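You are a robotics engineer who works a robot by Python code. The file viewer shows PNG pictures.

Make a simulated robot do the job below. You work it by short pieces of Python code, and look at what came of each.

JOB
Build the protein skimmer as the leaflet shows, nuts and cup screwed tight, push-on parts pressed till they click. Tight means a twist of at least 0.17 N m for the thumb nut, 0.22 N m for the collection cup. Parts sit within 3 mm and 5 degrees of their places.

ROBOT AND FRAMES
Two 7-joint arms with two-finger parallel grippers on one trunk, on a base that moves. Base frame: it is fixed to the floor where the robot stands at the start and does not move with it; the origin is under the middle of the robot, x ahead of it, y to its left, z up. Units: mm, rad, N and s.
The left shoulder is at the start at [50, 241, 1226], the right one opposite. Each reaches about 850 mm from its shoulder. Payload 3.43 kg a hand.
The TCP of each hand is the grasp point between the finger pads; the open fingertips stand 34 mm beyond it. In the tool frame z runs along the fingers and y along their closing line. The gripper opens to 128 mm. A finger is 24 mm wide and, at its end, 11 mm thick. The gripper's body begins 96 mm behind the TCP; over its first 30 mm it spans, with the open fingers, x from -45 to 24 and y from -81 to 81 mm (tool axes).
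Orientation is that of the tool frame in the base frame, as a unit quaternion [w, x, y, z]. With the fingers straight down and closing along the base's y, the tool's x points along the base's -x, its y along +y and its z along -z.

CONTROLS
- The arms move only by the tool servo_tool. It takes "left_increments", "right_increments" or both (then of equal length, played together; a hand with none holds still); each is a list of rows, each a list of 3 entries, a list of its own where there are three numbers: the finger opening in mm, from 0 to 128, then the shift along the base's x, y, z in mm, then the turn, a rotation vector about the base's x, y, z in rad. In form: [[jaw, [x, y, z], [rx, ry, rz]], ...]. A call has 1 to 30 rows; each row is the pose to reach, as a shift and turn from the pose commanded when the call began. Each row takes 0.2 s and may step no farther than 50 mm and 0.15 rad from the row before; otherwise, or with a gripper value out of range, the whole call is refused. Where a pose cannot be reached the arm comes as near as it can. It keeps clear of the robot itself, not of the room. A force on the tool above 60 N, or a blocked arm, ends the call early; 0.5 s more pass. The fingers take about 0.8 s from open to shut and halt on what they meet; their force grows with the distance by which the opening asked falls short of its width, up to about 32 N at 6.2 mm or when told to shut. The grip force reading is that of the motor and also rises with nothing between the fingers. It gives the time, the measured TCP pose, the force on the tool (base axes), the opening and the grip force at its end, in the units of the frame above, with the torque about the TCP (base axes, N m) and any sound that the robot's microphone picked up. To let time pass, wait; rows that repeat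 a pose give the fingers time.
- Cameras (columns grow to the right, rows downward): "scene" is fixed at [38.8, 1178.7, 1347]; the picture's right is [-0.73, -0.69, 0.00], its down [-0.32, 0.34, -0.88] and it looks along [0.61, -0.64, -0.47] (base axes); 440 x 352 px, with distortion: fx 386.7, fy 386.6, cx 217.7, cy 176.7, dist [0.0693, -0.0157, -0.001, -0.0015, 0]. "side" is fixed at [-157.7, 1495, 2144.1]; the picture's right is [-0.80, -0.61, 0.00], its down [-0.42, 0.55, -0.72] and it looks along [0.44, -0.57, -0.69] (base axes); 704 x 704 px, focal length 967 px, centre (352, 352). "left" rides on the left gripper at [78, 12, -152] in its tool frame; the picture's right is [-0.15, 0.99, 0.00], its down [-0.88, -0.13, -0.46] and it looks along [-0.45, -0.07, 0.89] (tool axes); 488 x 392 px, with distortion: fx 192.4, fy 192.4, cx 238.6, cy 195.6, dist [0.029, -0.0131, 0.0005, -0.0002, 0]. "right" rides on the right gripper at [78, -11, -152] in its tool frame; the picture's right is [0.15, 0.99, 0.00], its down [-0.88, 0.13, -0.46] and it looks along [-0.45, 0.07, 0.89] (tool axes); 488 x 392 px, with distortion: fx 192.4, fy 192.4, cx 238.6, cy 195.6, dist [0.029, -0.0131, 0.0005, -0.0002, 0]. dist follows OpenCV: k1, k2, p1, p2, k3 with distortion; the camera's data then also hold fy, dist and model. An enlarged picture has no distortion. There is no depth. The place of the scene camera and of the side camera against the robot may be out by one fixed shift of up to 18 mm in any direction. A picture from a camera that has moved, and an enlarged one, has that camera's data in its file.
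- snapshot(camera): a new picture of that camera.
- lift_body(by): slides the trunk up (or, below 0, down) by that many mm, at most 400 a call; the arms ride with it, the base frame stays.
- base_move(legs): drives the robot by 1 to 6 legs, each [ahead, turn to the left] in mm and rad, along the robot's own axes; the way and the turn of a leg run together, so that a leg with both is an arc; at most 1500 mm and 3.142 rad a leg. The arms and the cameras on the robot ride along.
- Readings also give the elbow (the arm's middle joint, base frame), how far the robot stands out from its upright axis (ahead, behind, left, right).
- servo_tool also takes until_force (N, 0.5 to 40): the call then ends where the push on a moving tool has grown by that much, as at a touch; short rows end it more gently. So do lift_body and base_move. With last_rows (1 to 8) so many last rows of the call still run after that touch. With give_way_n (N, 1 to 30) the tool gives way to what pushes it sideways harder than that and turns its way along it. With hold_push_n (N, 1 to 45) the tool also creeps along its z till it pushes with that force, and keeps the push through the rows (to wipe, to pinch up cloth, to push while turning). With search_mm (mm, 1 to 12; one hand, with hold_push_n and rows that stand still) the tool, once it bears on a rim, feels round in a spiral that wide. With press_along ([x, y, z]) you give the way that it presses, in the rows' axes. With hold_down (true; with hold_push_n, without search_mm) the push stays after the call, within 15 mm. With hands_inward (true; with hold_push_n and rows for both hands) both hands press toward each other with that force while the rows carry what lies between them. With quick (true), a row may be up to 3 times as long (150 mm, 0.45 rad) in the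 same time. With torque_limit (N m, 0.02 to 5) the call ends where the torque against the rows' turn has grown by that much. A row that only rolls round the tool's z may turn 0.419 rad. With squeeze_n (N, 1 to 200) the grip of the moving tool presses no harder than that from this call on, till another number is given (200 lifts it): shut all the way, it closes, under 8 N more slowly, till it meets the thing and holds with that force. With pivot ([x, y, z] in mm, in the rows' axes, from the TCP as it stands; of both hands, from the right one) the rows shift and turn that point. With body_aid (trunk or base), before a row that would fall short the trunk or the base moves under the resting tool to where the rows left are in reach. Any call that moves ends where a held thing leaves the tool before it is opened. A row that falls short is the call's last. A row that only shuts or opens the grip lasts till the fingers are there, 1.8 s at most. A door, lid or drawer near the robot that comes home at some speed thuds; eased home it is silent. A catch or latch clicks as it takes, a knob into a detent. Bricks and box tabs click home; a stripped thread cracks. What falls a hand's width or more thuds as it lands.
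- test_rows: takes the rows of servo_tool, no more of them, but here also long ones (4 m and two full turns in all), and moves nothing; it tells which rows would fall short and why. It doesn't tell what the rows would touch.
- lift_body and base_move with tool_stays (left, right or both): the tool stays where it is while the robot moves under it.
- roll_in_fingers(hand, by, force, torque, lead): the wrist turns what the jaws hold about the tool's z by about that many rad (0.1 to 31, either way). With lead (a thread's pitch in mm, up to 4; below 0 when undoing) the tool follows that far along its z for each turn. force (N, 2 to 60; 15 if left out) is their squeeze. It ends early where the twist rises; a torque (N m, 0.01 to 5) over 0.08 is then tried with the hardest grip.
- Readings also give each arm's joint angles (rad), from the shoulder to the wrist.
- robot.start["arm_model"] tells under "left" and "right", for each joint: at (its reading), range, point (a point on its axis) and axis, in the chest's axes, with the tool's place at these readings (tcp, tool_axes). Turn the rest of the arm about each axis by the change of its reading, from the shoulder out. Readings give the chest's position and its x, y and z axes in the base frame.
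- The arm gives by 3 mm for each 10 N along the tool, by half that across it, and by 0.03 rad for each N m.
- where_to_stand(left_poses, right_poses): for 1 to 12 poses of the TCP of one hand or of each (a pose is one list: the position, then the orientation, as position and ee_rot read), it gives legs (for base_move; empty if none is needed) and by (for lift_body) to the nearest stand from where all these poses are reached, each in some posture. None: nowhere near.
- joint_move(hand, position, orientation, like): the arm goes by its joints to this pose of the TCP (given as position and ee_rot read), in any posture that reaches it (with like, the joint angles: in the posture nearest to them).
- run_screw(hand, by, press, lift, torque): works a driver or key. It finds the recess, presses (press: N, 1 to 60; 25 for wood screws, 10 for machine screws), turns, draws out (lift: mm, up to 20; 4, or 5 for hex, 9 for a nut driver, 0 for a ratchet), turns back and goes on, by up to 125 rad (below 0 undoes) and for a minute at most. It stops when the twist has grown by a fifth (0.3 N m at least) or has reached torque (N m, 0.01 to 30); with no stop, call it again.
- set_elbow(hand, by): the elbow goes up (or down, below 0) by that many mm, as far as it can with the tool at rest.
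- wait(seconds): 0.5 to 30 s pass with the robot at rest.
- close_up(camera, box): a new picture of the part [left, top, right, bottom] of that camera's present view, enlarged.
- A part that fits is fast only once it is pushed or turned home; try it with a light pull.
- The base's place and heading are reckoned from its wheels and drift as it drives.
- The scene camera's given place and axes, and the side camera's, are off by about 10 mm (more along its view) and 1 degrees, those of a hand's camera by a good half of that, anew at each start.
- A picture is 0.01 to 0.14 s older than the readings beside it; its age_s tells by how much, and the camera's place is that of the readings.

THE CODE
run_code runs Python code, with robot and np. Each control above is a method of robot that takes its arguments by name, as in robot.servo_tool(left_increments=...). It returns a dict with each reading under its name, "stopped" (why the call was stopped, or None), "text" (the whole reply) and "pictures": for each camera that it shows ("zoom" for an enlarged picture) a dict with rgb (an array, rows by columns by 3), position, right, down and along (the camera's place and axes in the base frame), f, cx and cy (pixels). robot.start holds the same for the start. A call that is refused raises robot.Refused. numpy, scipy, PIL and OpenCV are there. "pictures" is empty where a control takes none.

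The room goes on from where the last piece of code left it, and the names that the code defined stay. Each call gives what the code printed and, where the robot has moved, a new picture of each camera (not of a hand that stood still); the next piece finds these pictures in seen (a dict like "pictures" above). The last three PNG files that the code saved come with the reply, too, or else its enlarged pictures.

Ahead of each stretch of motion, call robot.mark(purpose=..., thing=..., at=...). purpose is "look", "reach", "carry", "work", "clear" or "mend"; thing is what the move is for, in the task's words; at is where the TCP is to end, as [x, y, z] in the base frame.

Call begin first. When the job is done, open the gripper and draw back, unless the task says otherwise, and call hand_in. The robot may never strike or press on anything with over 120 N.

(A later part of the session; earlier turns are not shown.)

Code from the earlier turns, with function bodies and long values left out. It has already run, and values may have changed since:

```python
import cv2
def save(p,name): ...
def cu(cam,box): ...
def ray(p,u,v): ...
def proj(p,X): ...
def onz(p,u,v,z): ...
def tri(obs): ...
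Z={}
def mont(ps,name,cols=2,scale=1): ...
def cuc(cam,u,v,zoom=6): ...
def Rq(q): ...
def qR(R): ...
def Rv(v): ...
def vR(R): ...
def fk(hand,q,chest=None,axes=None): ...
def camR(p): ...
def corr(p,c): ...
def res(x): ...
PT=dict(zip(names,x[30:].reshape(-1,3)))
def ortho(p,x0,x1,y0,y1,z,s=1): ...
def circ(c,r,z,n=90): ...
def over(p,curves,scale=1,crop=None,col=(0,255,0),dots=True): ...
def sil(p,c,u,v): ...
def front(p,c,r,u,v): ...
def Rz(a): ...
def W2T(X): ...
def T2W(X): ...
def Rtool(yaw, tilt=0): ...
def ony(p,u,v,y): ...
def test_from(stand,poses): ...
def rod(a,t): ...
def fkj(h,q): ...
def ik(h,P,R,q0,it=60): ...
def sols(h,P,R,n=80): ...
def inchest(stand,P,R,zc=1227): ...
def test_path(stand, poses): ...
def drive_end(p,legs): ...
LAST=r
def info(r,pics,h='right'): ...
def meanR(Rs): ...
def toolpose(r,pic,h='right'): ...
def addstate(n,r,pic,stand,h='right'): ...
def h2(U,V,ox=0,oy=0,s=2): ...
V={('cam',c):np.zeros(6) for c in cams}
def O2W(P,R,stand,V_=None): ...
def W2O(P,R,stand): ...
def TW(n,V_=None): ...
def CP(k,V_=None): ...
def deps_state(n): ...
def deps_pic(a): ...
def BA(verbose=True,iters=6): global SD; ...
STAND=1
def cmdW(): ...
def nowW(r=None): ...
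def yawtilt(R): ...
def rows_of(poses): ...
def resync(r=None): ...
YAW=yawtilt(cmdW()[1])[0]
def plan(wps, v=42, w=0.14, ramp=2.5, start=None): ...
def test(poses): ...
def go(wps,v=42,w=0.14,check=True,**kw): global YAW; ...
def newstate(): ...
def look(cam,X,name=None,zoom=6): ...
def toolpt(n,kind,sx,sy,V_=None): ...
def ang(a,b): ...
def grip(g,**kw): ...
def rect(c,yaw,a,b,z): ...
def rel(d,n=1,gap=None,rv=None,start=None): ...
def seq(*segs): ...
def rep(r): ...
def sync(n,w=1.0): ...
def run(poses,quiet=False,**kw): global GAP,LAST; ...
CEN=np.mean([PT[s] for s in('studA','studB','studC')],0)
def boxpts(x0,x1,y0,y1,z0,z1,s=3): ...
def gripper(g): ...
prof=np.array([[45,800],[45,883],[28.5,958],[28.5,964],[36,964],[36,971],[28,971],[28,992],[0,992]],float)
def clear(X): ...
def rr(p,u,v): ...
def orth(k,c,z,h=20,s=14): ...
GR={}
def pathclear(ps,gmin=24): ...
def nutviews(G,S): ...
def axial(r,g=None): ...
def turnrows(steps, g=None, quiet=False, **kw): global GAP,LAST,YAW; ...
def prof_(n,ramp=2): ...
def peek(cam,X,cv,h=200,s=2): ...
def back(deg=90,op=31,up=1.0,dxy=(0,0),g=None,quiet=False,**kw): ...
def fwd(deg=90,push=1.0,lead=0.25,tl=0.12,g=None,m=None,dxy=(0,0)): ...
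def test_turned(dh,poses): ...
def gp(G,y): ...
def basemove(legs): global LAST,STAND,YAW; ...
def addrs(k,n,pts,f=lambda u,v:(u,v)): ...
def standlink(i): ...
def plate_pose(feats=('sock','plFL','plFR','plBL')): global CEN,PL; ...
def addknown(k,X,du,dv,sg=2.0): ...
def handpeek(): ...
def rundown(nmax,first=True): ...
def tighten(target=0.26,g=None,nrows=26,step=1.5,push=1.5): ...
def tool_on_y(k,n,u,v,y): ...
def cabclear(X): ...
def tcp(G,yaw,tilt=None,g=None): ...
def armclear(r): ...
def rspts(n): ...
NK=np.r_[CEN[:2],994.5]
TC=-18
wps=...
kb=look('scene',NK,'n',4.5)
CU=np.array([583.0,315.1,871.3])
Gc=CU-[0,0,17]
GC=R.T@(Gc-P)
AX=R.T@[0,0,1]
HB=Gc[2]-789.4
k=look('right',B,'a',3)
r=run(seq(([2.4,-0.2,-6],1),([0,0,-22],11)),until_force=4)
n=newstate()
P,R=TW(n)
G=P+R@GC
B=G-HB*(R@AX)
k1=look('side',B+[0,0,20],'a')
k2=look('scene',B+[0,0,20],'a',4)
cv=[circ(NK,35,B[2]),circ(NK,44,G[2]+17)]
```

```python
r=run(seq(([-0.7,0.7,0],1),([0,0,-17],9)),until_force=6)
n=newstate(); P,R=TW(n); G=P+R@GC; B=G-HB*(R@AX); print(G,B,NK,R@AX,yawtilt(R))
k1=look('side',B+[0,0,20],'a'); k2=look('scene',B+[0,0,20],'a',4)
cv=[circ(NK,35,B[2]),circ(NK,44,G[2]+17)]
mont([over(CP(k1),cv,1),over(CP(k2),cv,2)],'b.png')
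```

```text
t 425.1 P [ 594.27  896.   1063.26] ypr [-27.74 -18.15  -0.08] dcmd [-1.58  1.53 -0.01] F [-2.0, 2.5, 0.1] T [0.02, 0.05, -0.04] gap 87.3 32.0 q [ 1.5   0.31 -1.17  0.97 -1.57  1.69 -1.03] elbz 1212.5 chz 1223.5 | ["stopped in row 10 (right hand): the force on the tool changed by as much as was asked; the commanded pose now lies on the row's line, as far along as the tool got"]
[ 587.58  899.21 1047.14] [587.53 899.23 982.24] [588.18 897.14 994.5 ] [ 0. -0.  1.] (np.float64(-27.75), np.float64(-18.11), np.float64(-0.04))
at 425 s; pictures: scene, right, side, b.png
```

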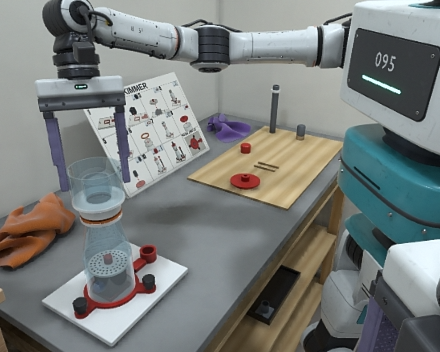

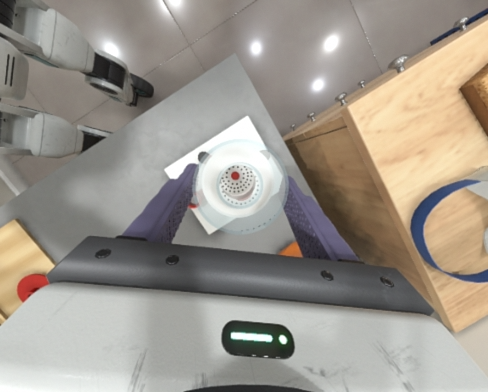

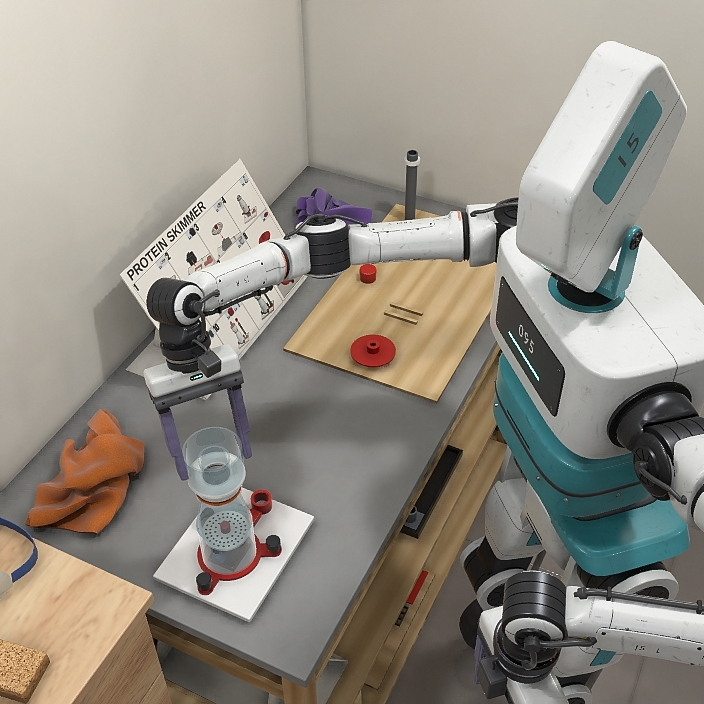

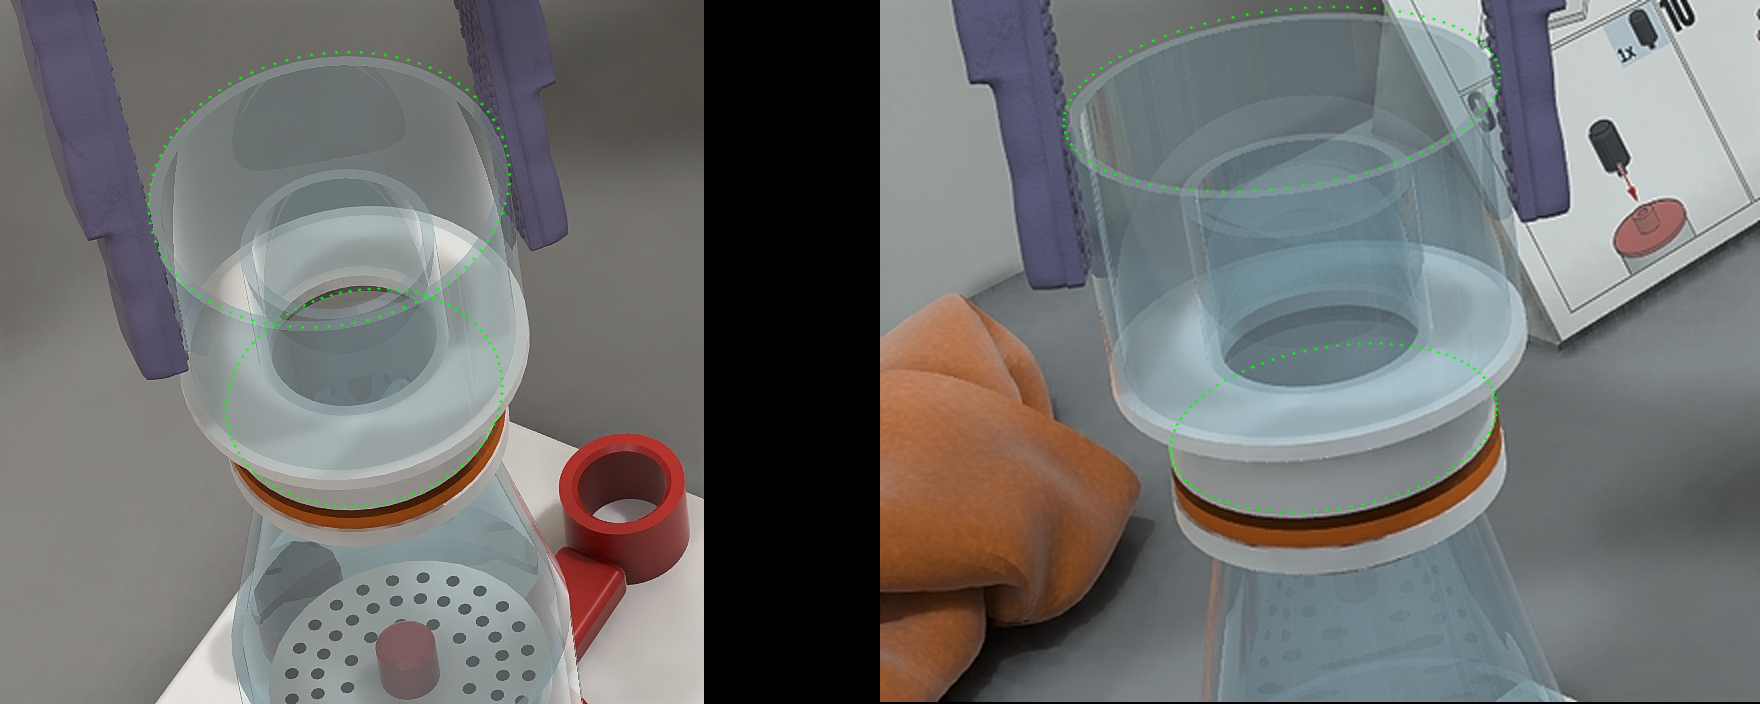

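```python
import inspect
n=newstate()
k1=look('scene',[588,897,1000],'a',4); k2=look('side',[588,897,1000],'a',5)
mont([Z[k1]['rgb'],Z[k2]['rgb'],Z[n]['rgb']],'a.png',2)
rep(LAST); print(cmdW()[0], YAW, GC, NK)
```

```text
t 425.1 P [ 594.27  896.   1063.26] ypr [-27.74 -18.15  -0.08] dcmd [-1.58  1.53 -0.01] F [-2.0, 2.5, 0.1] T [0.02, 0.05, -0.04] gap 87.3 32.0 q [ 1.5   0.31 -1.17  0.97 -1.57  1.69 -1.03] elbz 1212.5 chz 1223.5 | ["stopped in row 10 (right hand): the force on the tool changed by as much as was asked; the commanded pose now lies on the row's line, as far along as the tool got"]
[ 595.85  894.47 1063.27] -28 [ 1.51  0.   17.21] [588.18 897.14 994.5 ]
at 425 s; pictures: a.png
```

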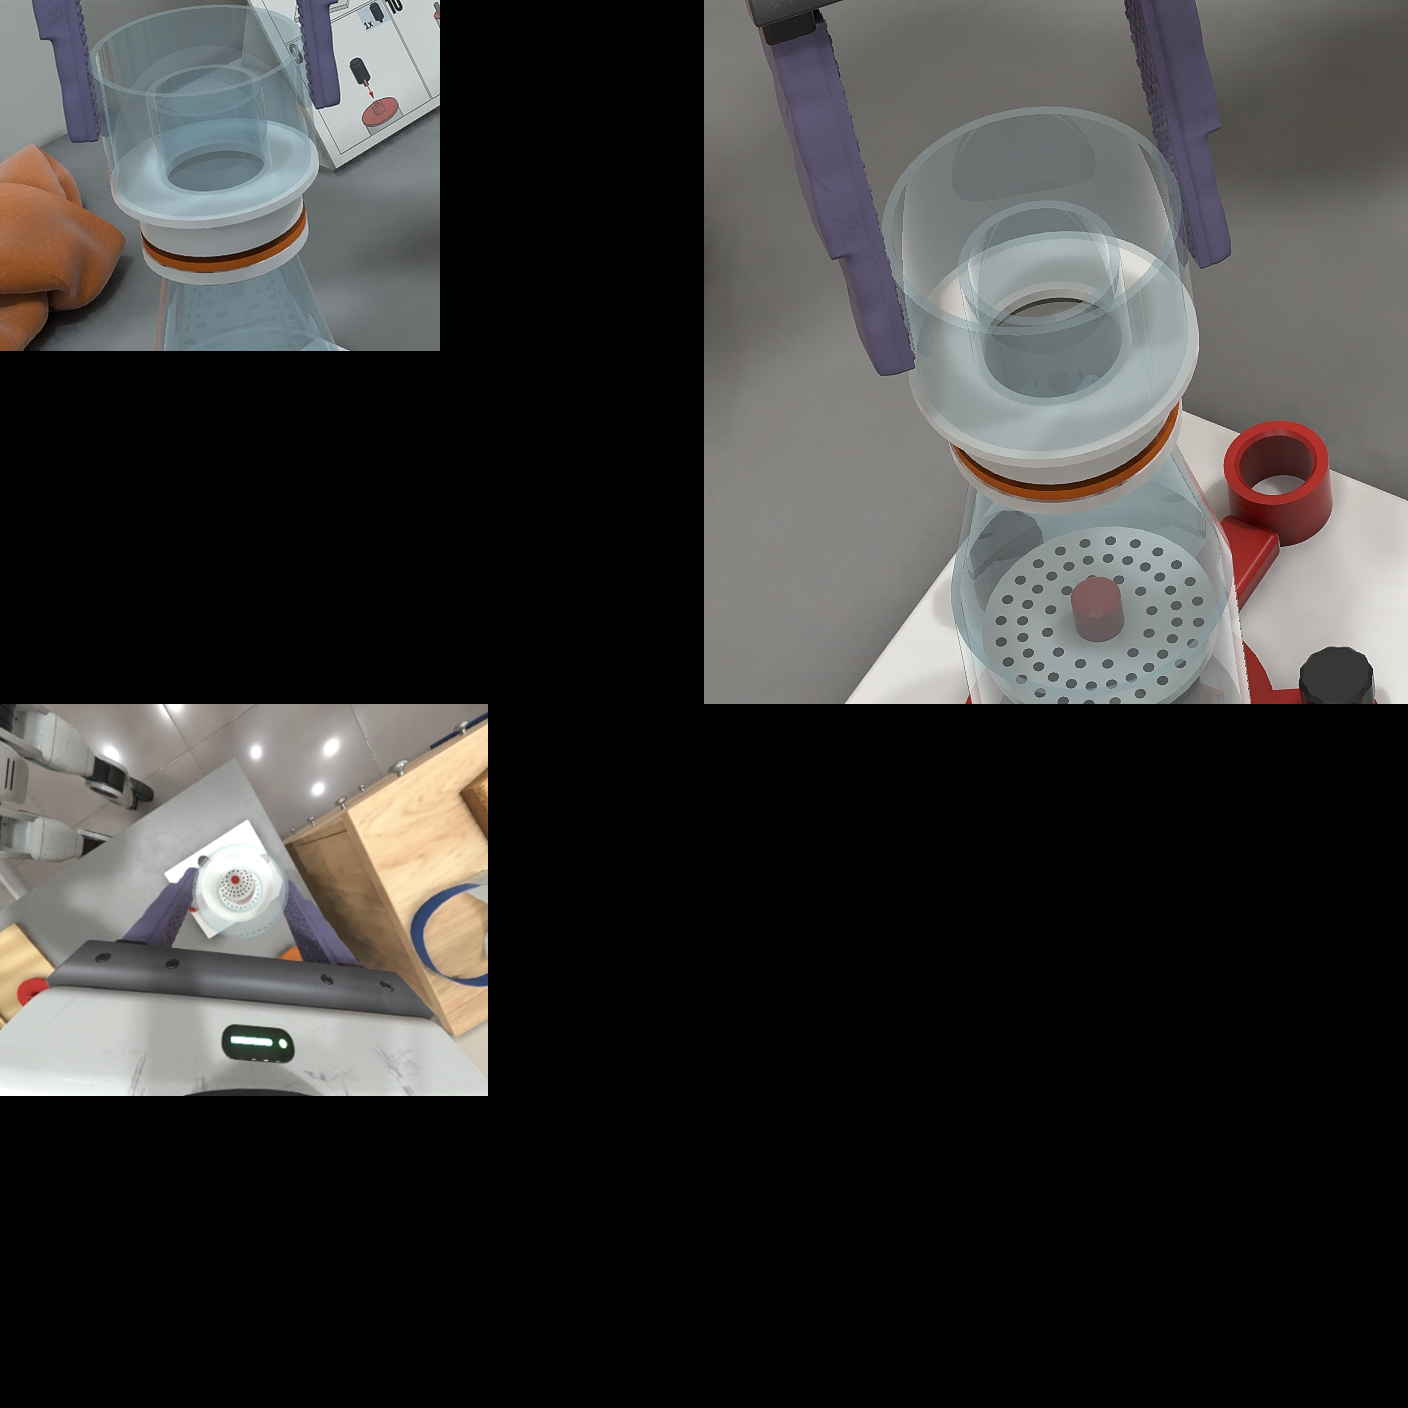

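```python
print(STAND,V[('stand',STAND)])
def mark(p,t,P): robot.mark(purpose=p,thing=t,at=[float(x) for x in W2O(np.array(P,float),np.eye(3),STAND)[0]])
mark('work','collection cup',tcp([588.4,898.5,1045],-188,-18,GC))
m=20; f=prof_(m)
r=turnrows([(0,[-0.8*min(1,x*8),0.9*min(1,x*8),-2.0*min(1,x*6)-1.0*x],-160*x) for x in f],GC,torque_limit=0.18)
rep(r)
n=newstate()
k1=look('scene',[588,897,1000],'a',4); k2=look('side',[588,897,1000],'a',5)
mont([Z[k1]['rgb'],Z[k2]['rgb']],'a.png',2)
```

```text
3 [-3.18 -3.17  0.01]
t 429.3 turned -160.0 G [ 589.87  898.23 1044.87] Gcmd [ 589.08  898.54 1044.37] ypr [172.11 -18.23  -0.1 ] F [3.1, 0.2, 1.8] T [0.06 0.18 0.17] gap 87.3 32.0 []
t 429.3 P [ 583.11  899.14 1060.75] ypr [172.11 -18.23  -0.1 ] dcmd [ 0.72 -0.34  0.48] F [3.1, 0.2, 1.8] T [0.06, 0.12, 0.17] gap 87.3 32.0 q [ 1.62  0.08 -1.44  1.01 -1.9   1.84  1.97] elbz 1243.4 chz 1226.0 | []
at 429 s; pictures: scene, right, side, a.png
```

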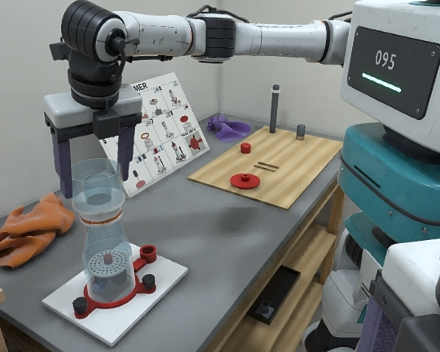

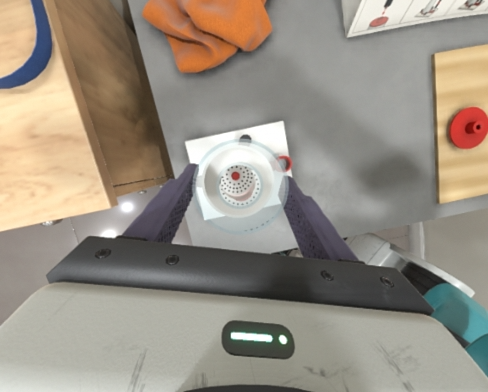

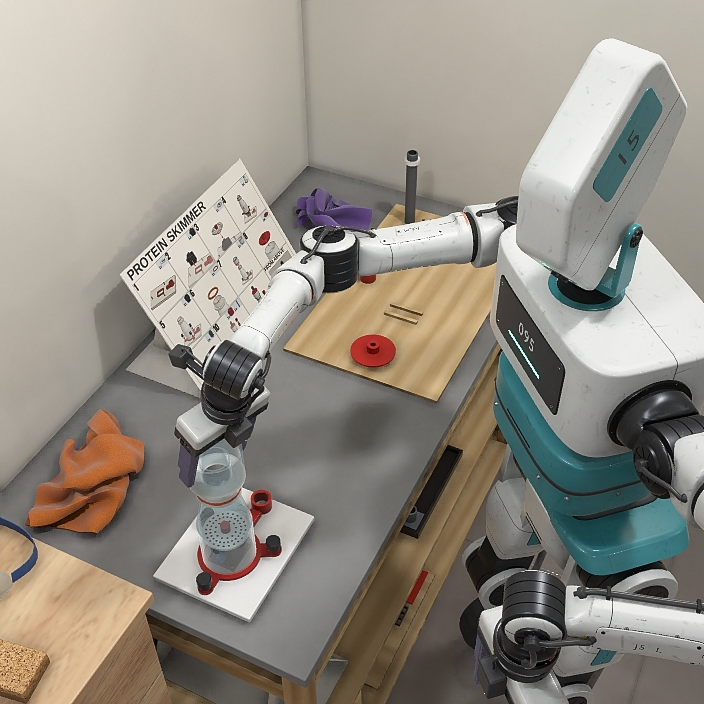

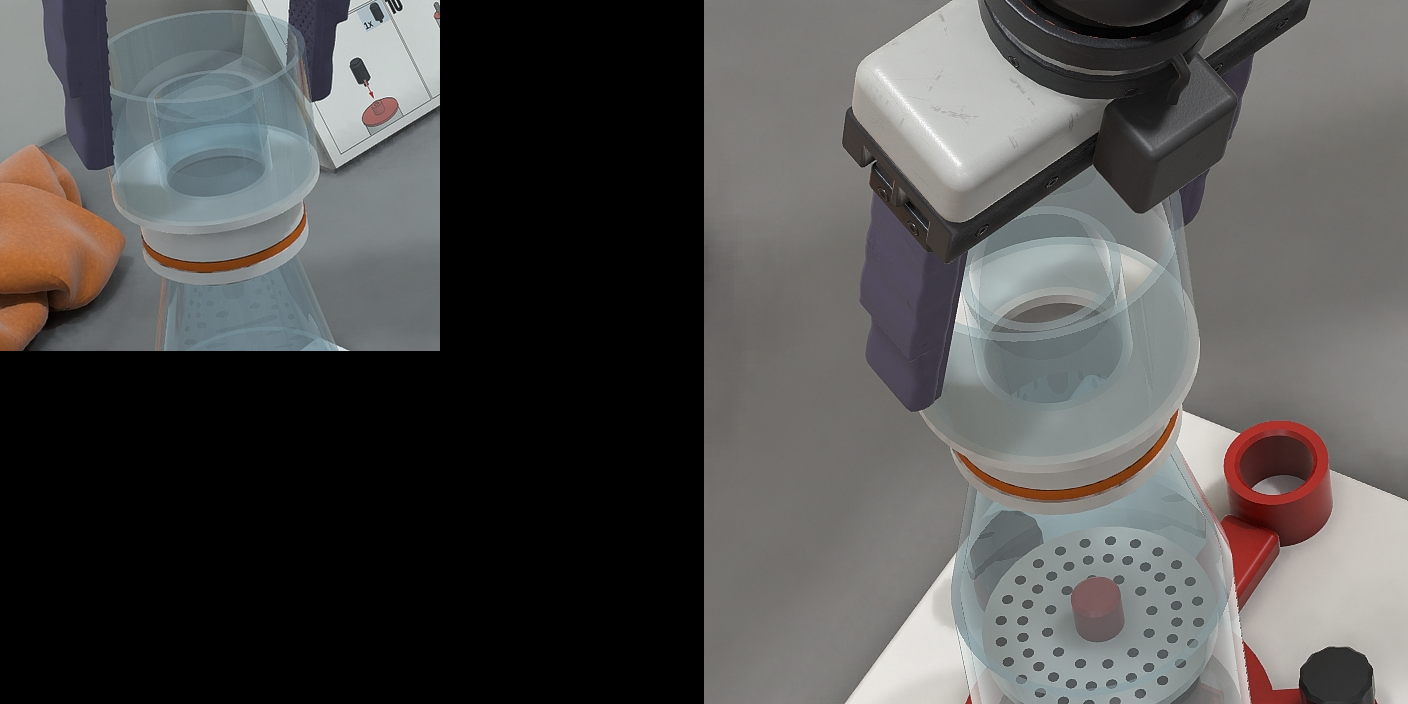

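```python
k1=look('scene',[588,897,980],'b',8); k2=look('side',[588,897,980],'b',10)
print(Z[k1]['rgb'].shape, Z[k2]['rgb'].shape)
prev=[k for k in Z if k.startswith('scene_')][-6:]; print(prev)
a=cv2.resize(Z[k1]['rgb'],None,fx=1.6,fy=1.6,interpolation=cv2.INTER_CUBIC)
def crop(k,X,h,s):
    return over(CP(k),[],s,(X,h))
mont([a,Z[k2]['rgb'],crop(prev[-3],[588,897,980],350,3.2),crop(prev[-2],[588,897,980],350,3.2)],'a.png',2)
r=robot.snapshot(camera='right'); print(r['text'])
```

```text
(351, 440, 3) (704, 704, 3)
['scene_40a', 'scene_41a', 'scene_42a', 'scene_43a', 'scene_44a', 'scene_44b']
taken
at 429 s; pictures: a.png
```

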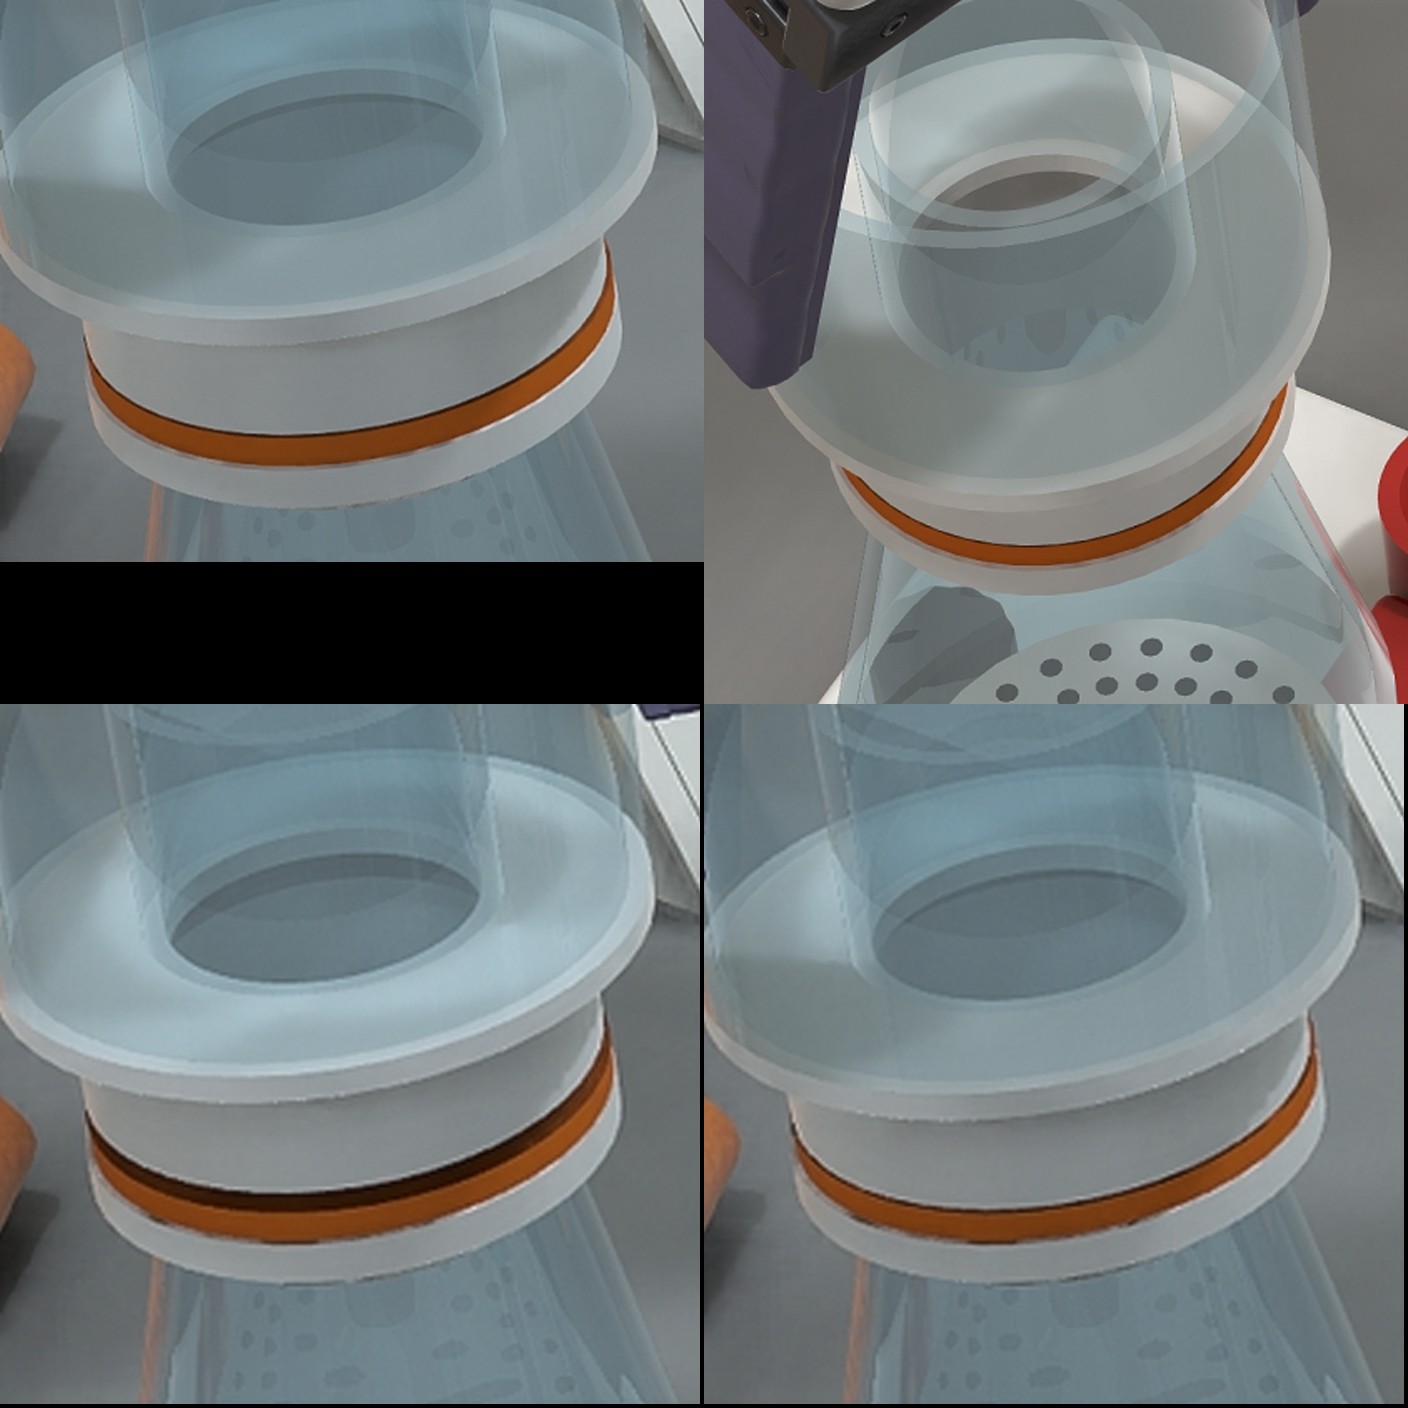

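```python
print([j['range'] for j in robot.start['arm_model']['right']['joints']] if 'joints' in robot.start['arm_model']['right'] else robot.start['arm_model']['right'].keys())
Pc,Rc=cmdW(); G=Pc+Rc@GC
for y in (-205,-215,-225,-235,-245):
    ps=[(0,tcp(G,yy,-18,GC),Rtool(yy,-18)) for yy in np.linspace(-190,y,12)]
    print(y,test(ps)[:400])
print(LAST['text'])
```

```text
dict_keys(['at', 'range', 'point', 'axis', 'slides', 'tcp', 'tool_axes'])
-205 every row is in reach
-215 every row is in reach
-225 every row is in reach
-235 every row is in reach
-245 right hand would fall short: row 11, 12 (row 11: the arm is stretched; short by 2.0 mm and 0.087 rad; no clear posture reaches the last pose from here; it does with the base 100.0 mm ahead and 0.0 to the left; it does with the tool turned by [0.244, -0.087, 0.052] rad about the base axes; with body_aid the robot looks for a place from which the rows are in reach)
t: 429.3
left_position: [38.2, 990.3, 1061.9]
left_ee_rot: [0.001, -0.457, 0.89, 0.0]
left_ft_force: [-0.6, -0.5, -0.4]
left_wrist_torque: [0.03, 0.0, -0.01]
left_finger_gap: 127.9
left_finger_force: 0.1
left_joint angles: [0.061, 1.798, 0.045, 2.065, 1.82, -1.557, 0.49]
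left_elbow: [-222.2, 838.7, 1296.2]
right_position: [590.4, 898.3, 1061.6]
right_ee_rot: [0.011, 0.985, -0.073, 0.158]
right_ft_force: [3.1, 0.2, 1.8]
right_wrist_torque: [0.06, 0.12, 0.17]
right_finger_gap: 87.3
right_finger_force: 32.0
right_joint angles: [1.618, 0.077, -1.44, 1.009, -1.899, 1.841, 1.969]
right_elbow: [589.8, 620.6, 1243.4]
right joints allow a turn about the tool's z of: [1.047, -4.887]
trunk travel left (down, up): [-395.0, 6.0]
robot x, y, heading: [180.1, 471.2, 0.946]
stands out: [646.0, 280.0, 611.0, 312.0]
chest position: [180.6, 469.7, 1226.0]
chest axes: [[0.5821, 0.8131, -0.0002], [-0.8131, 0.5821, 0.0002], [0.0003, 0.0, 1.0]]
at 429 s; pictures: scene, side
```

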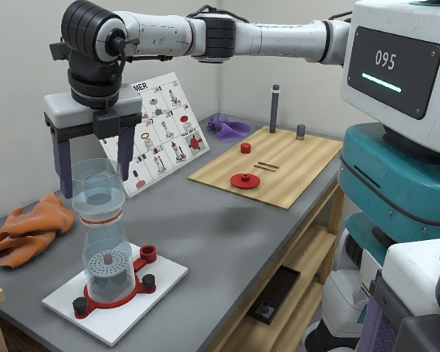

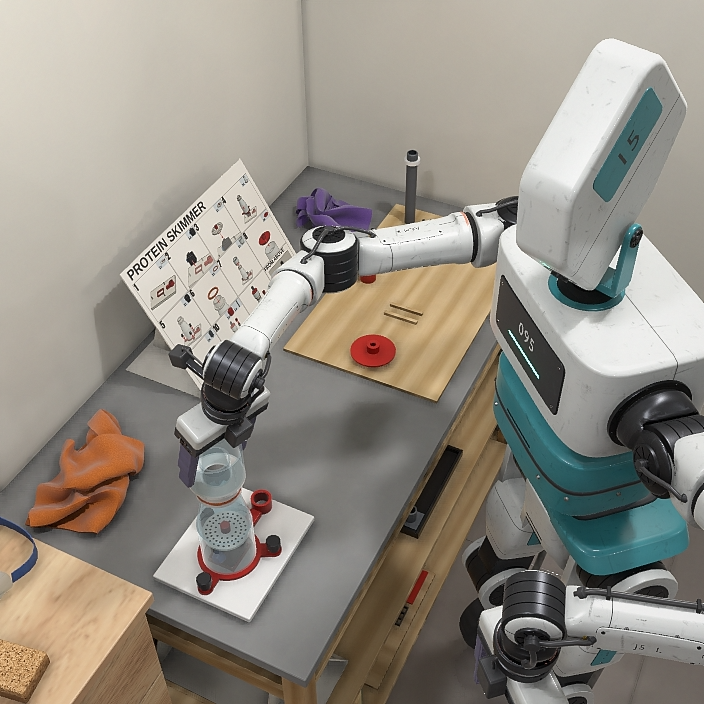

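```python
r=turnrows([(0,[0.9*min(1,(i+1)/3),0,-2.0*min(1,(i+1)/3)],-2.0*(i+1)) for i in range(21)],GC,torque_limit=0.15)
rep(r)
n=newstate()
k1=look('scene',[588,897,980],'b',8); k2=look('side',[588,897,900],'b',4)
mont([cv2.resize(Z[k1]['rgb'],None,fx=1.6,fy=1.6,interpolation=cv2.INTER_CUBIC),over(CP(k2),[circ(PL['sock'],12.7,819.7,30)])],'a.png',2)
```

```text
t 431.2 turned -9.3 G [ 589.4   898.59 1043.7 ] Gcmd [ 589.98  898.54 1042.37] ypr [162.66 -18.19  -0.11] F [0.8, 1.6, 1.7] T [-0.07  0.13 -0.24] gap 87.3 32.2 ['stopped in row 6 (right hand): the torque grew by the amount asked; the commanded pose is now the measured one']
t 431.2 P [ 582.88  900.59 1059.58] ypr [162.66 -18.19  -0.11] dcmd [-0.64  0.04  1.31] F [0.8, 1.6, 1.7] T [-0.05, 0.11, -0.23] gap 87.3 32.2 q [ 1.62  0.03 -1.44  0.9  -1.9   1.87  2.08] elbz 1243.8 chz 1225.9 | ['stopped in row 6 (right hand): the torque grew by the amount asked; the commanded pose is now the measured one']
at 431 s; pictures: scene, right, side, a.png
```

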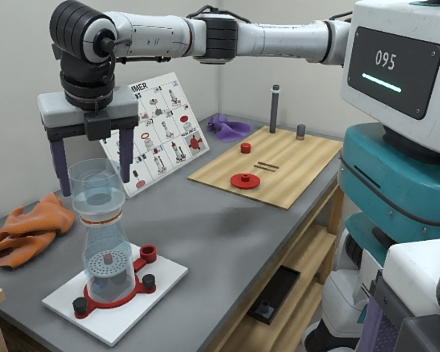

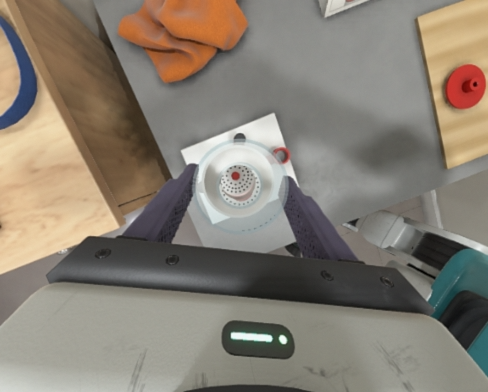

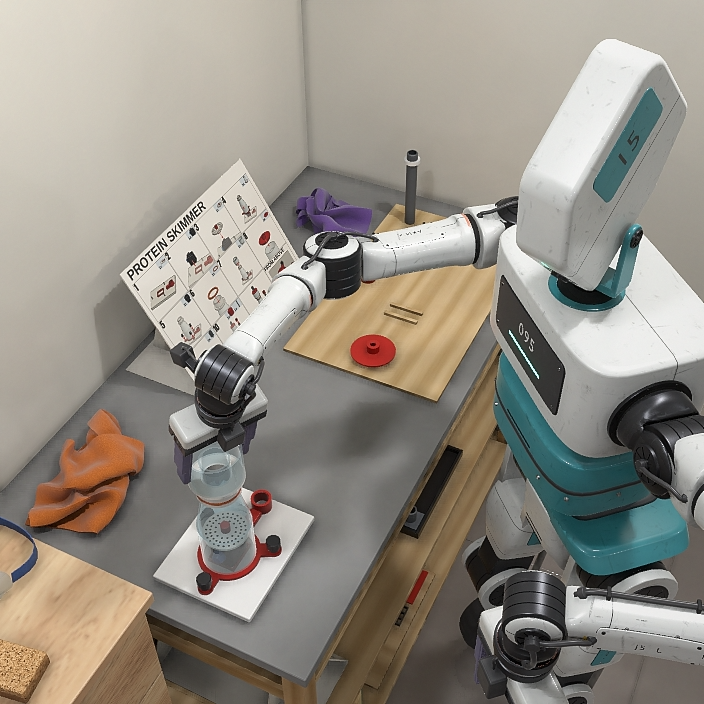

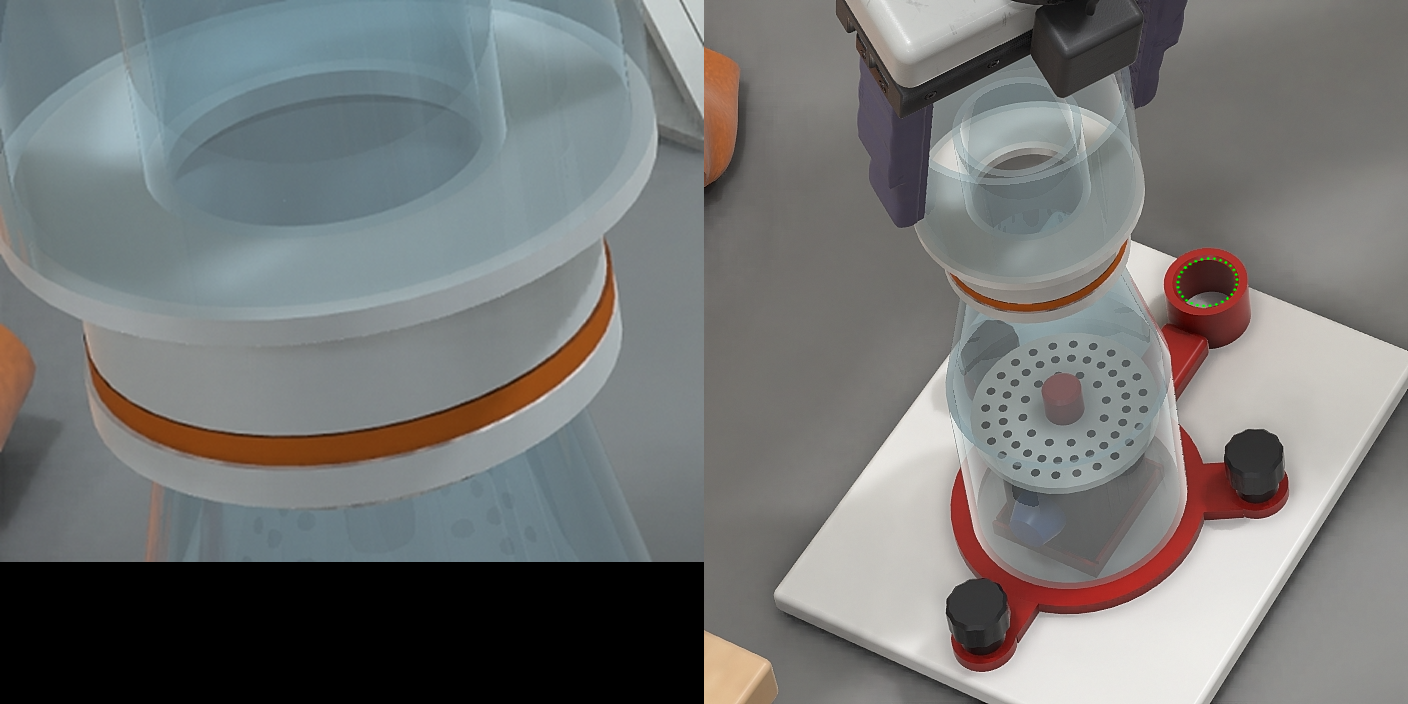

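```python
resync()
r=turnrows([(0,[0,0.3,-0.8],-1.0),(0,[0,0.4,-1.6],-2.0),(0,[0,0.4,-2.0],-2.8)],GC)
rep(r)
n=newstate()
k1=look('scene',[588,897,980],'b',8); k2=look('side',[588,897,900],'b',4)
mont([cv2.resize(Z[k1]['rgb'],None,fx=1.6,fy=1.6,interpolation=cv2.INTER_CUBIC),over(CP(k2),[circ(PL['sock'],12.7,819.7,30)])],'a.png',2)
```

```text
t 432.0 turned -2.8 G [ 589.66  898.4  1043.7 ] Gcmd [ 589.4   898.99 1041.7 ] ypr [161.3  -18.09  -0.09] F [1.0, 0.2, 4.8] T [-0.05  0.08  0.32] gap 87.3 31.9 []
t 432.0 P [ 583.23  900.55 1059.59] ypr [161.3  -18.09  -0.09] dcmd [ 0.24 -0.76  2.  ] F [1.0, 0.2, 4.8] T [-0.06, 0.03, 0.32] gap 87.3 31.9 q [ 1.62  0.02 -1.44  0.88 -1.9   1.87  2.09] elbz 1243.9 chz 1226.1 | []
at 432 s; pictures: scene, side, a.png
```

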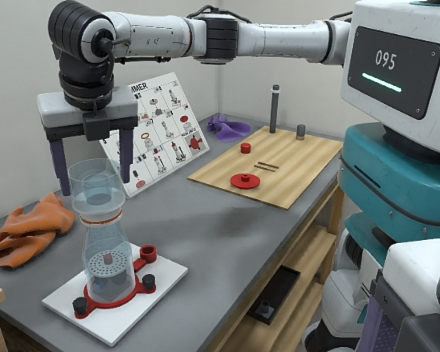

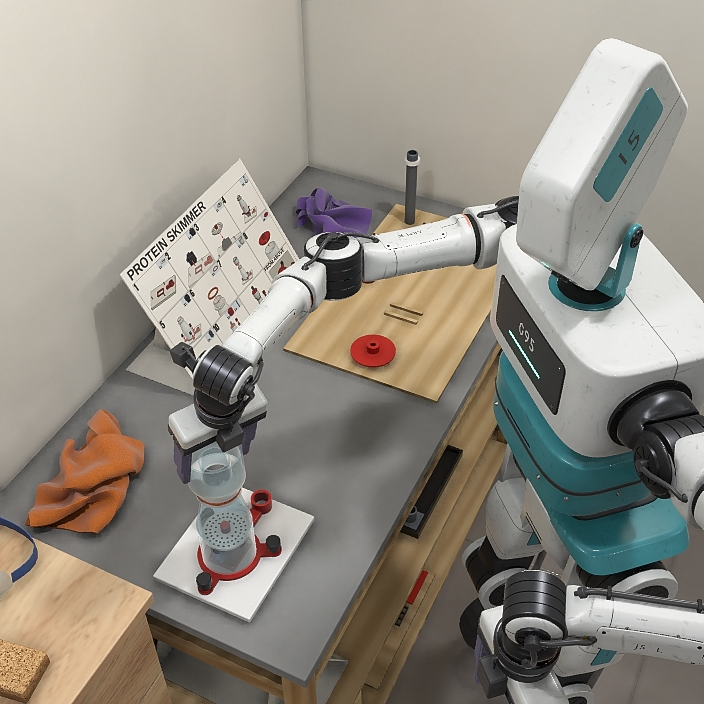

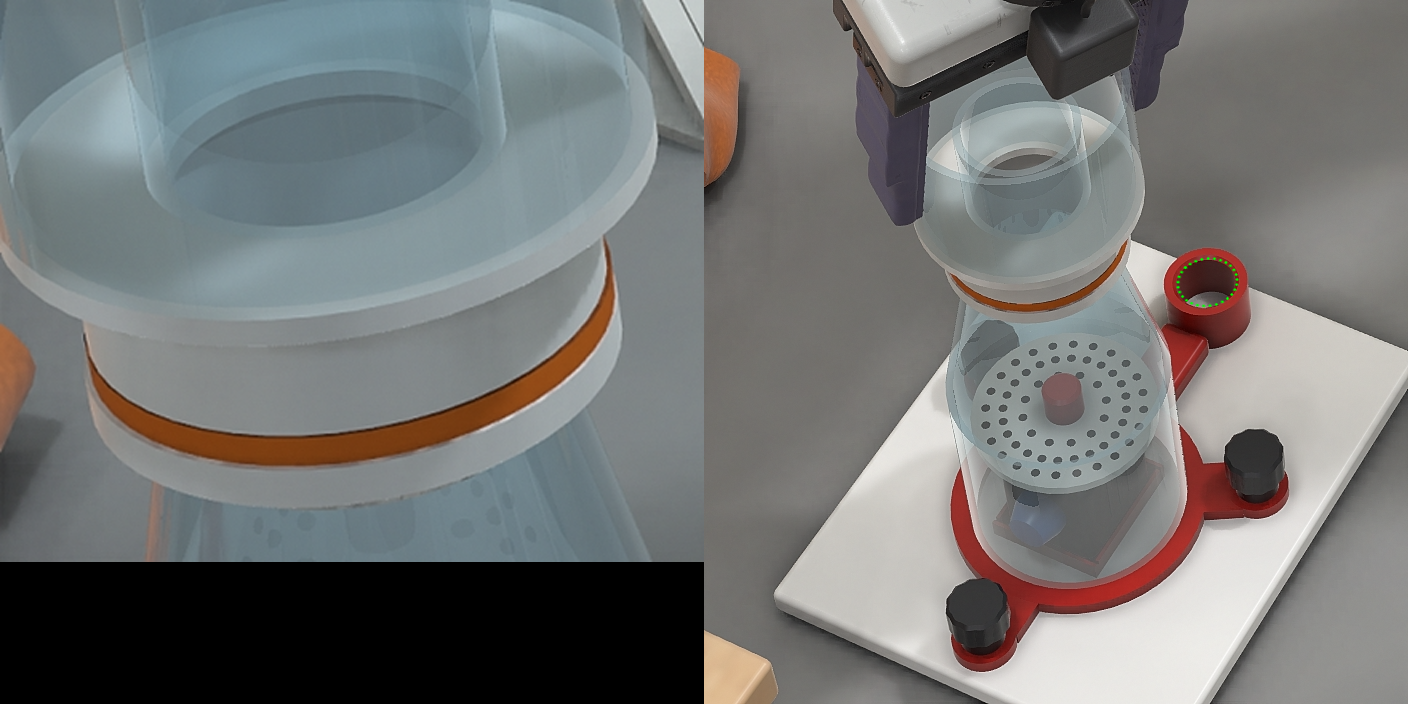

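```python
L=PT['lid']; print(L,PT['sil'],PT['pipetop'],PT['cap'])
ks=[look('scene',L,'l',9),look('side',L,'l',10),look('right',L,'l',6)]
cv_=[circ(L,13,816,30),circ(L,13,800,30),circ(L,45.6,800,60),circ(L,45.6,795.4,60)]
mont([over(CP(ks[0]),cv_,1.6),over(CP(ks[1]),cv_),over(CP(ks[2]),cv_,1.4)],'a.png',2)
```

```text
[688.53 366.27 816.03] [769.05 -61.71 842.22] [888.97 -45.32 975.83] [840.19 182.41 816.23]
at 432 s; pictures: a.png
```

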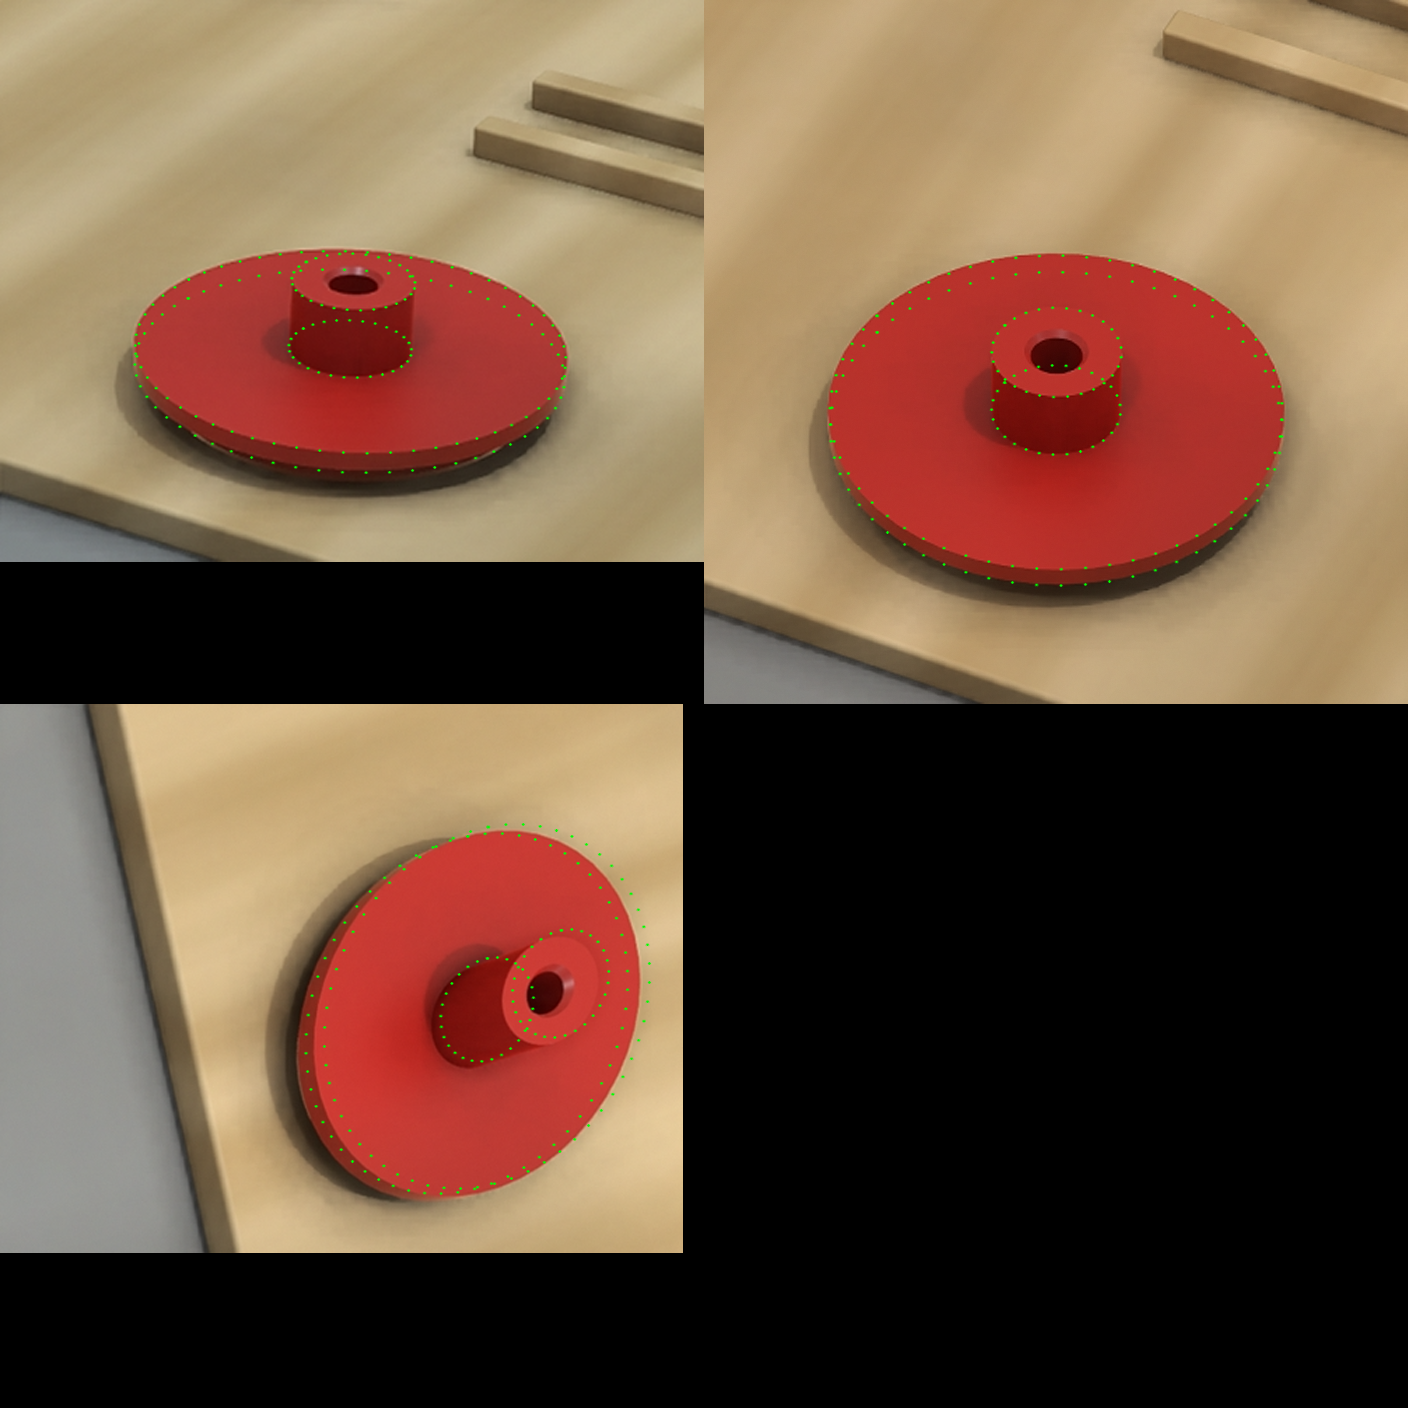

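```python
print(prof)
from scipy.spatial import cKDTree
CYL=[(44,990,1061)]
def clear2(X):
    d=clear(X); r=np.linalg.norm(X[:,:2]-CEN[:2],axis=1)
    for R_,z0,z1 in CYL:
        dr=r-R_; dz=np.maximum(z0-X[:,2],X[:,2]-z1)
        d=min(d,np.where((dr<0)&(dz<0),np.maximum(dr,dz),np.hypot(np.maximum(dr,0),np.maximum(dz,0))).min())
    return d
def pathclear2(ps,gmin=24,extra=None):
    out=[]
    for g,P,R in ps:
        gg=int(max(g,gmin))
        if gg not in GR: GR[gg]=np.vstack(gripper(gg))
        X=GR[gg] if extra is None else np.vstack([GR[gg],extra])
        out.append(round(float(clear2(P+X@R.T)),1) if np.linalg.norm(P[:2]-CEN[:2])<330 else 999)
    return out
P0=nowW()[0]; print(YAW,P0)
L=PT['lid']
wps=[(P0+[-4,1.5,35],-199,-17,104),(P0+[0,-25,68],-199,-12,100),([660,560,1060],-200,-3,60),([L[0],L[1]+8,900],-200,0,48),([L[0],L[1],837],-200,0,48)]
ps=plan(wps,start=(P0,-198.7,-18.1,104)); print(len(ps),pathclear2(ps)); print(test(ps))
```

```text
[[ 45.  800. ]
 [ 45.  883. ]
 [ 28.5 958. ]
 [ 28.5 964. ]
 [ 36.  964. ]
 [ 36.  971. ]
 [ 28.  971. ]
 [ 28.  992. ]
 [  0.  992. ]]
-200.13692337277254 [ 583.23  900.55 1059.59]
19 [6.1, 13.4, 30.6, 26.7, 30.5, 66.3, 107.0, 146.3, 187.2, 225.0, 999, 999, 999, 999, 999, 999, 999, 999, 999]
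every row is in reach
at 432 s; pictures: scene, side
```

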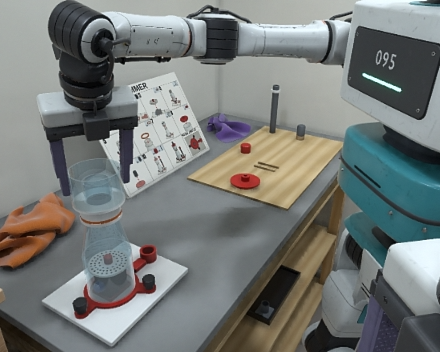

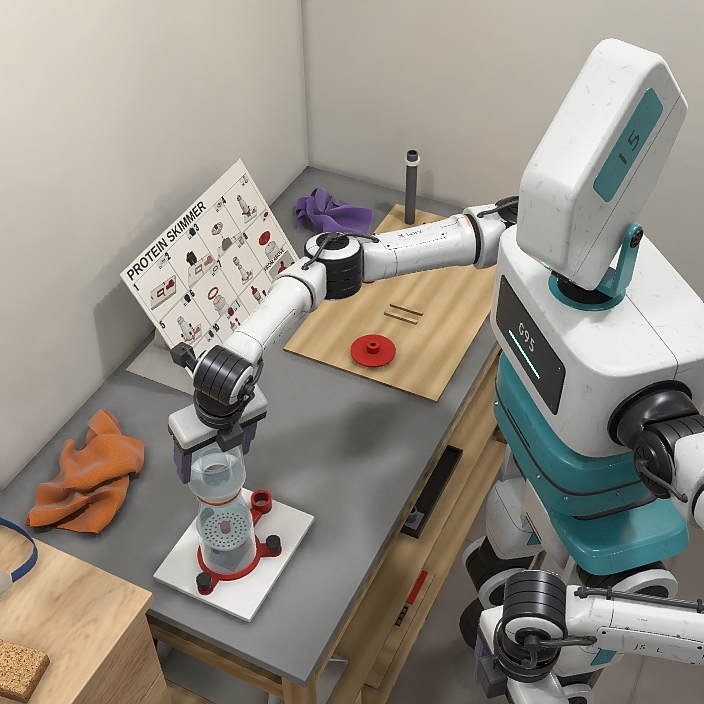

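```python
mark('clear','collection cup',P0)
Pc,Rc=cmdW()
r=run([(104,Pc+[0,0,1.5],Rc)])
mark('reach','lid',wps[-1][0])
r=go(wps)
n=newstate(); print(TW(n)[0],yawtilt(TW(n)[1]))
ks=[look('scene',L,'l',9),look('side',L,'l',10),look('right',L,'l',4)]
mont([over(CP(ks[0]),cv_,1.6),over(CP(ks[1]),cv_),over(CP(ks[2]),cv_,1.4)],'a.png',2)
```

```text
t 432.8 P [ 583.41  900.45 1059.55] ypr [160.59 -18.16  -0.14] dcmd [ 0.42 -0.86  0.47] F [-0.8, 0.3, -0.1] T [0.01, -0.04, 0.0] gap 104.3 0.1 q [ 1.62  0.01 -1.44  0.88 -1.9   1.87  2.1 ] elbz 1246.3 chz 1226.0 | []
t 437.3 P [688.73 365.21 835.82] ypr [160.63   0.    -0.15] dcmd [ 0.2  -1.06 -1.18] F [-0.4, 0.1, -0.1] T [-0.03, 0.01, 0.01] gap 48.1 0.1 q [ 1.64  1.96 -2.19  2.16 -1.93  1.13  1.58] elbz 1201.6 chz 1224.4 | []
[688.08 365.34 836.01] (np.float64(160.64), np.float64(0.01), np.float64(-0.12))
at 437 s; pictures: scene, right, side, a.png
```

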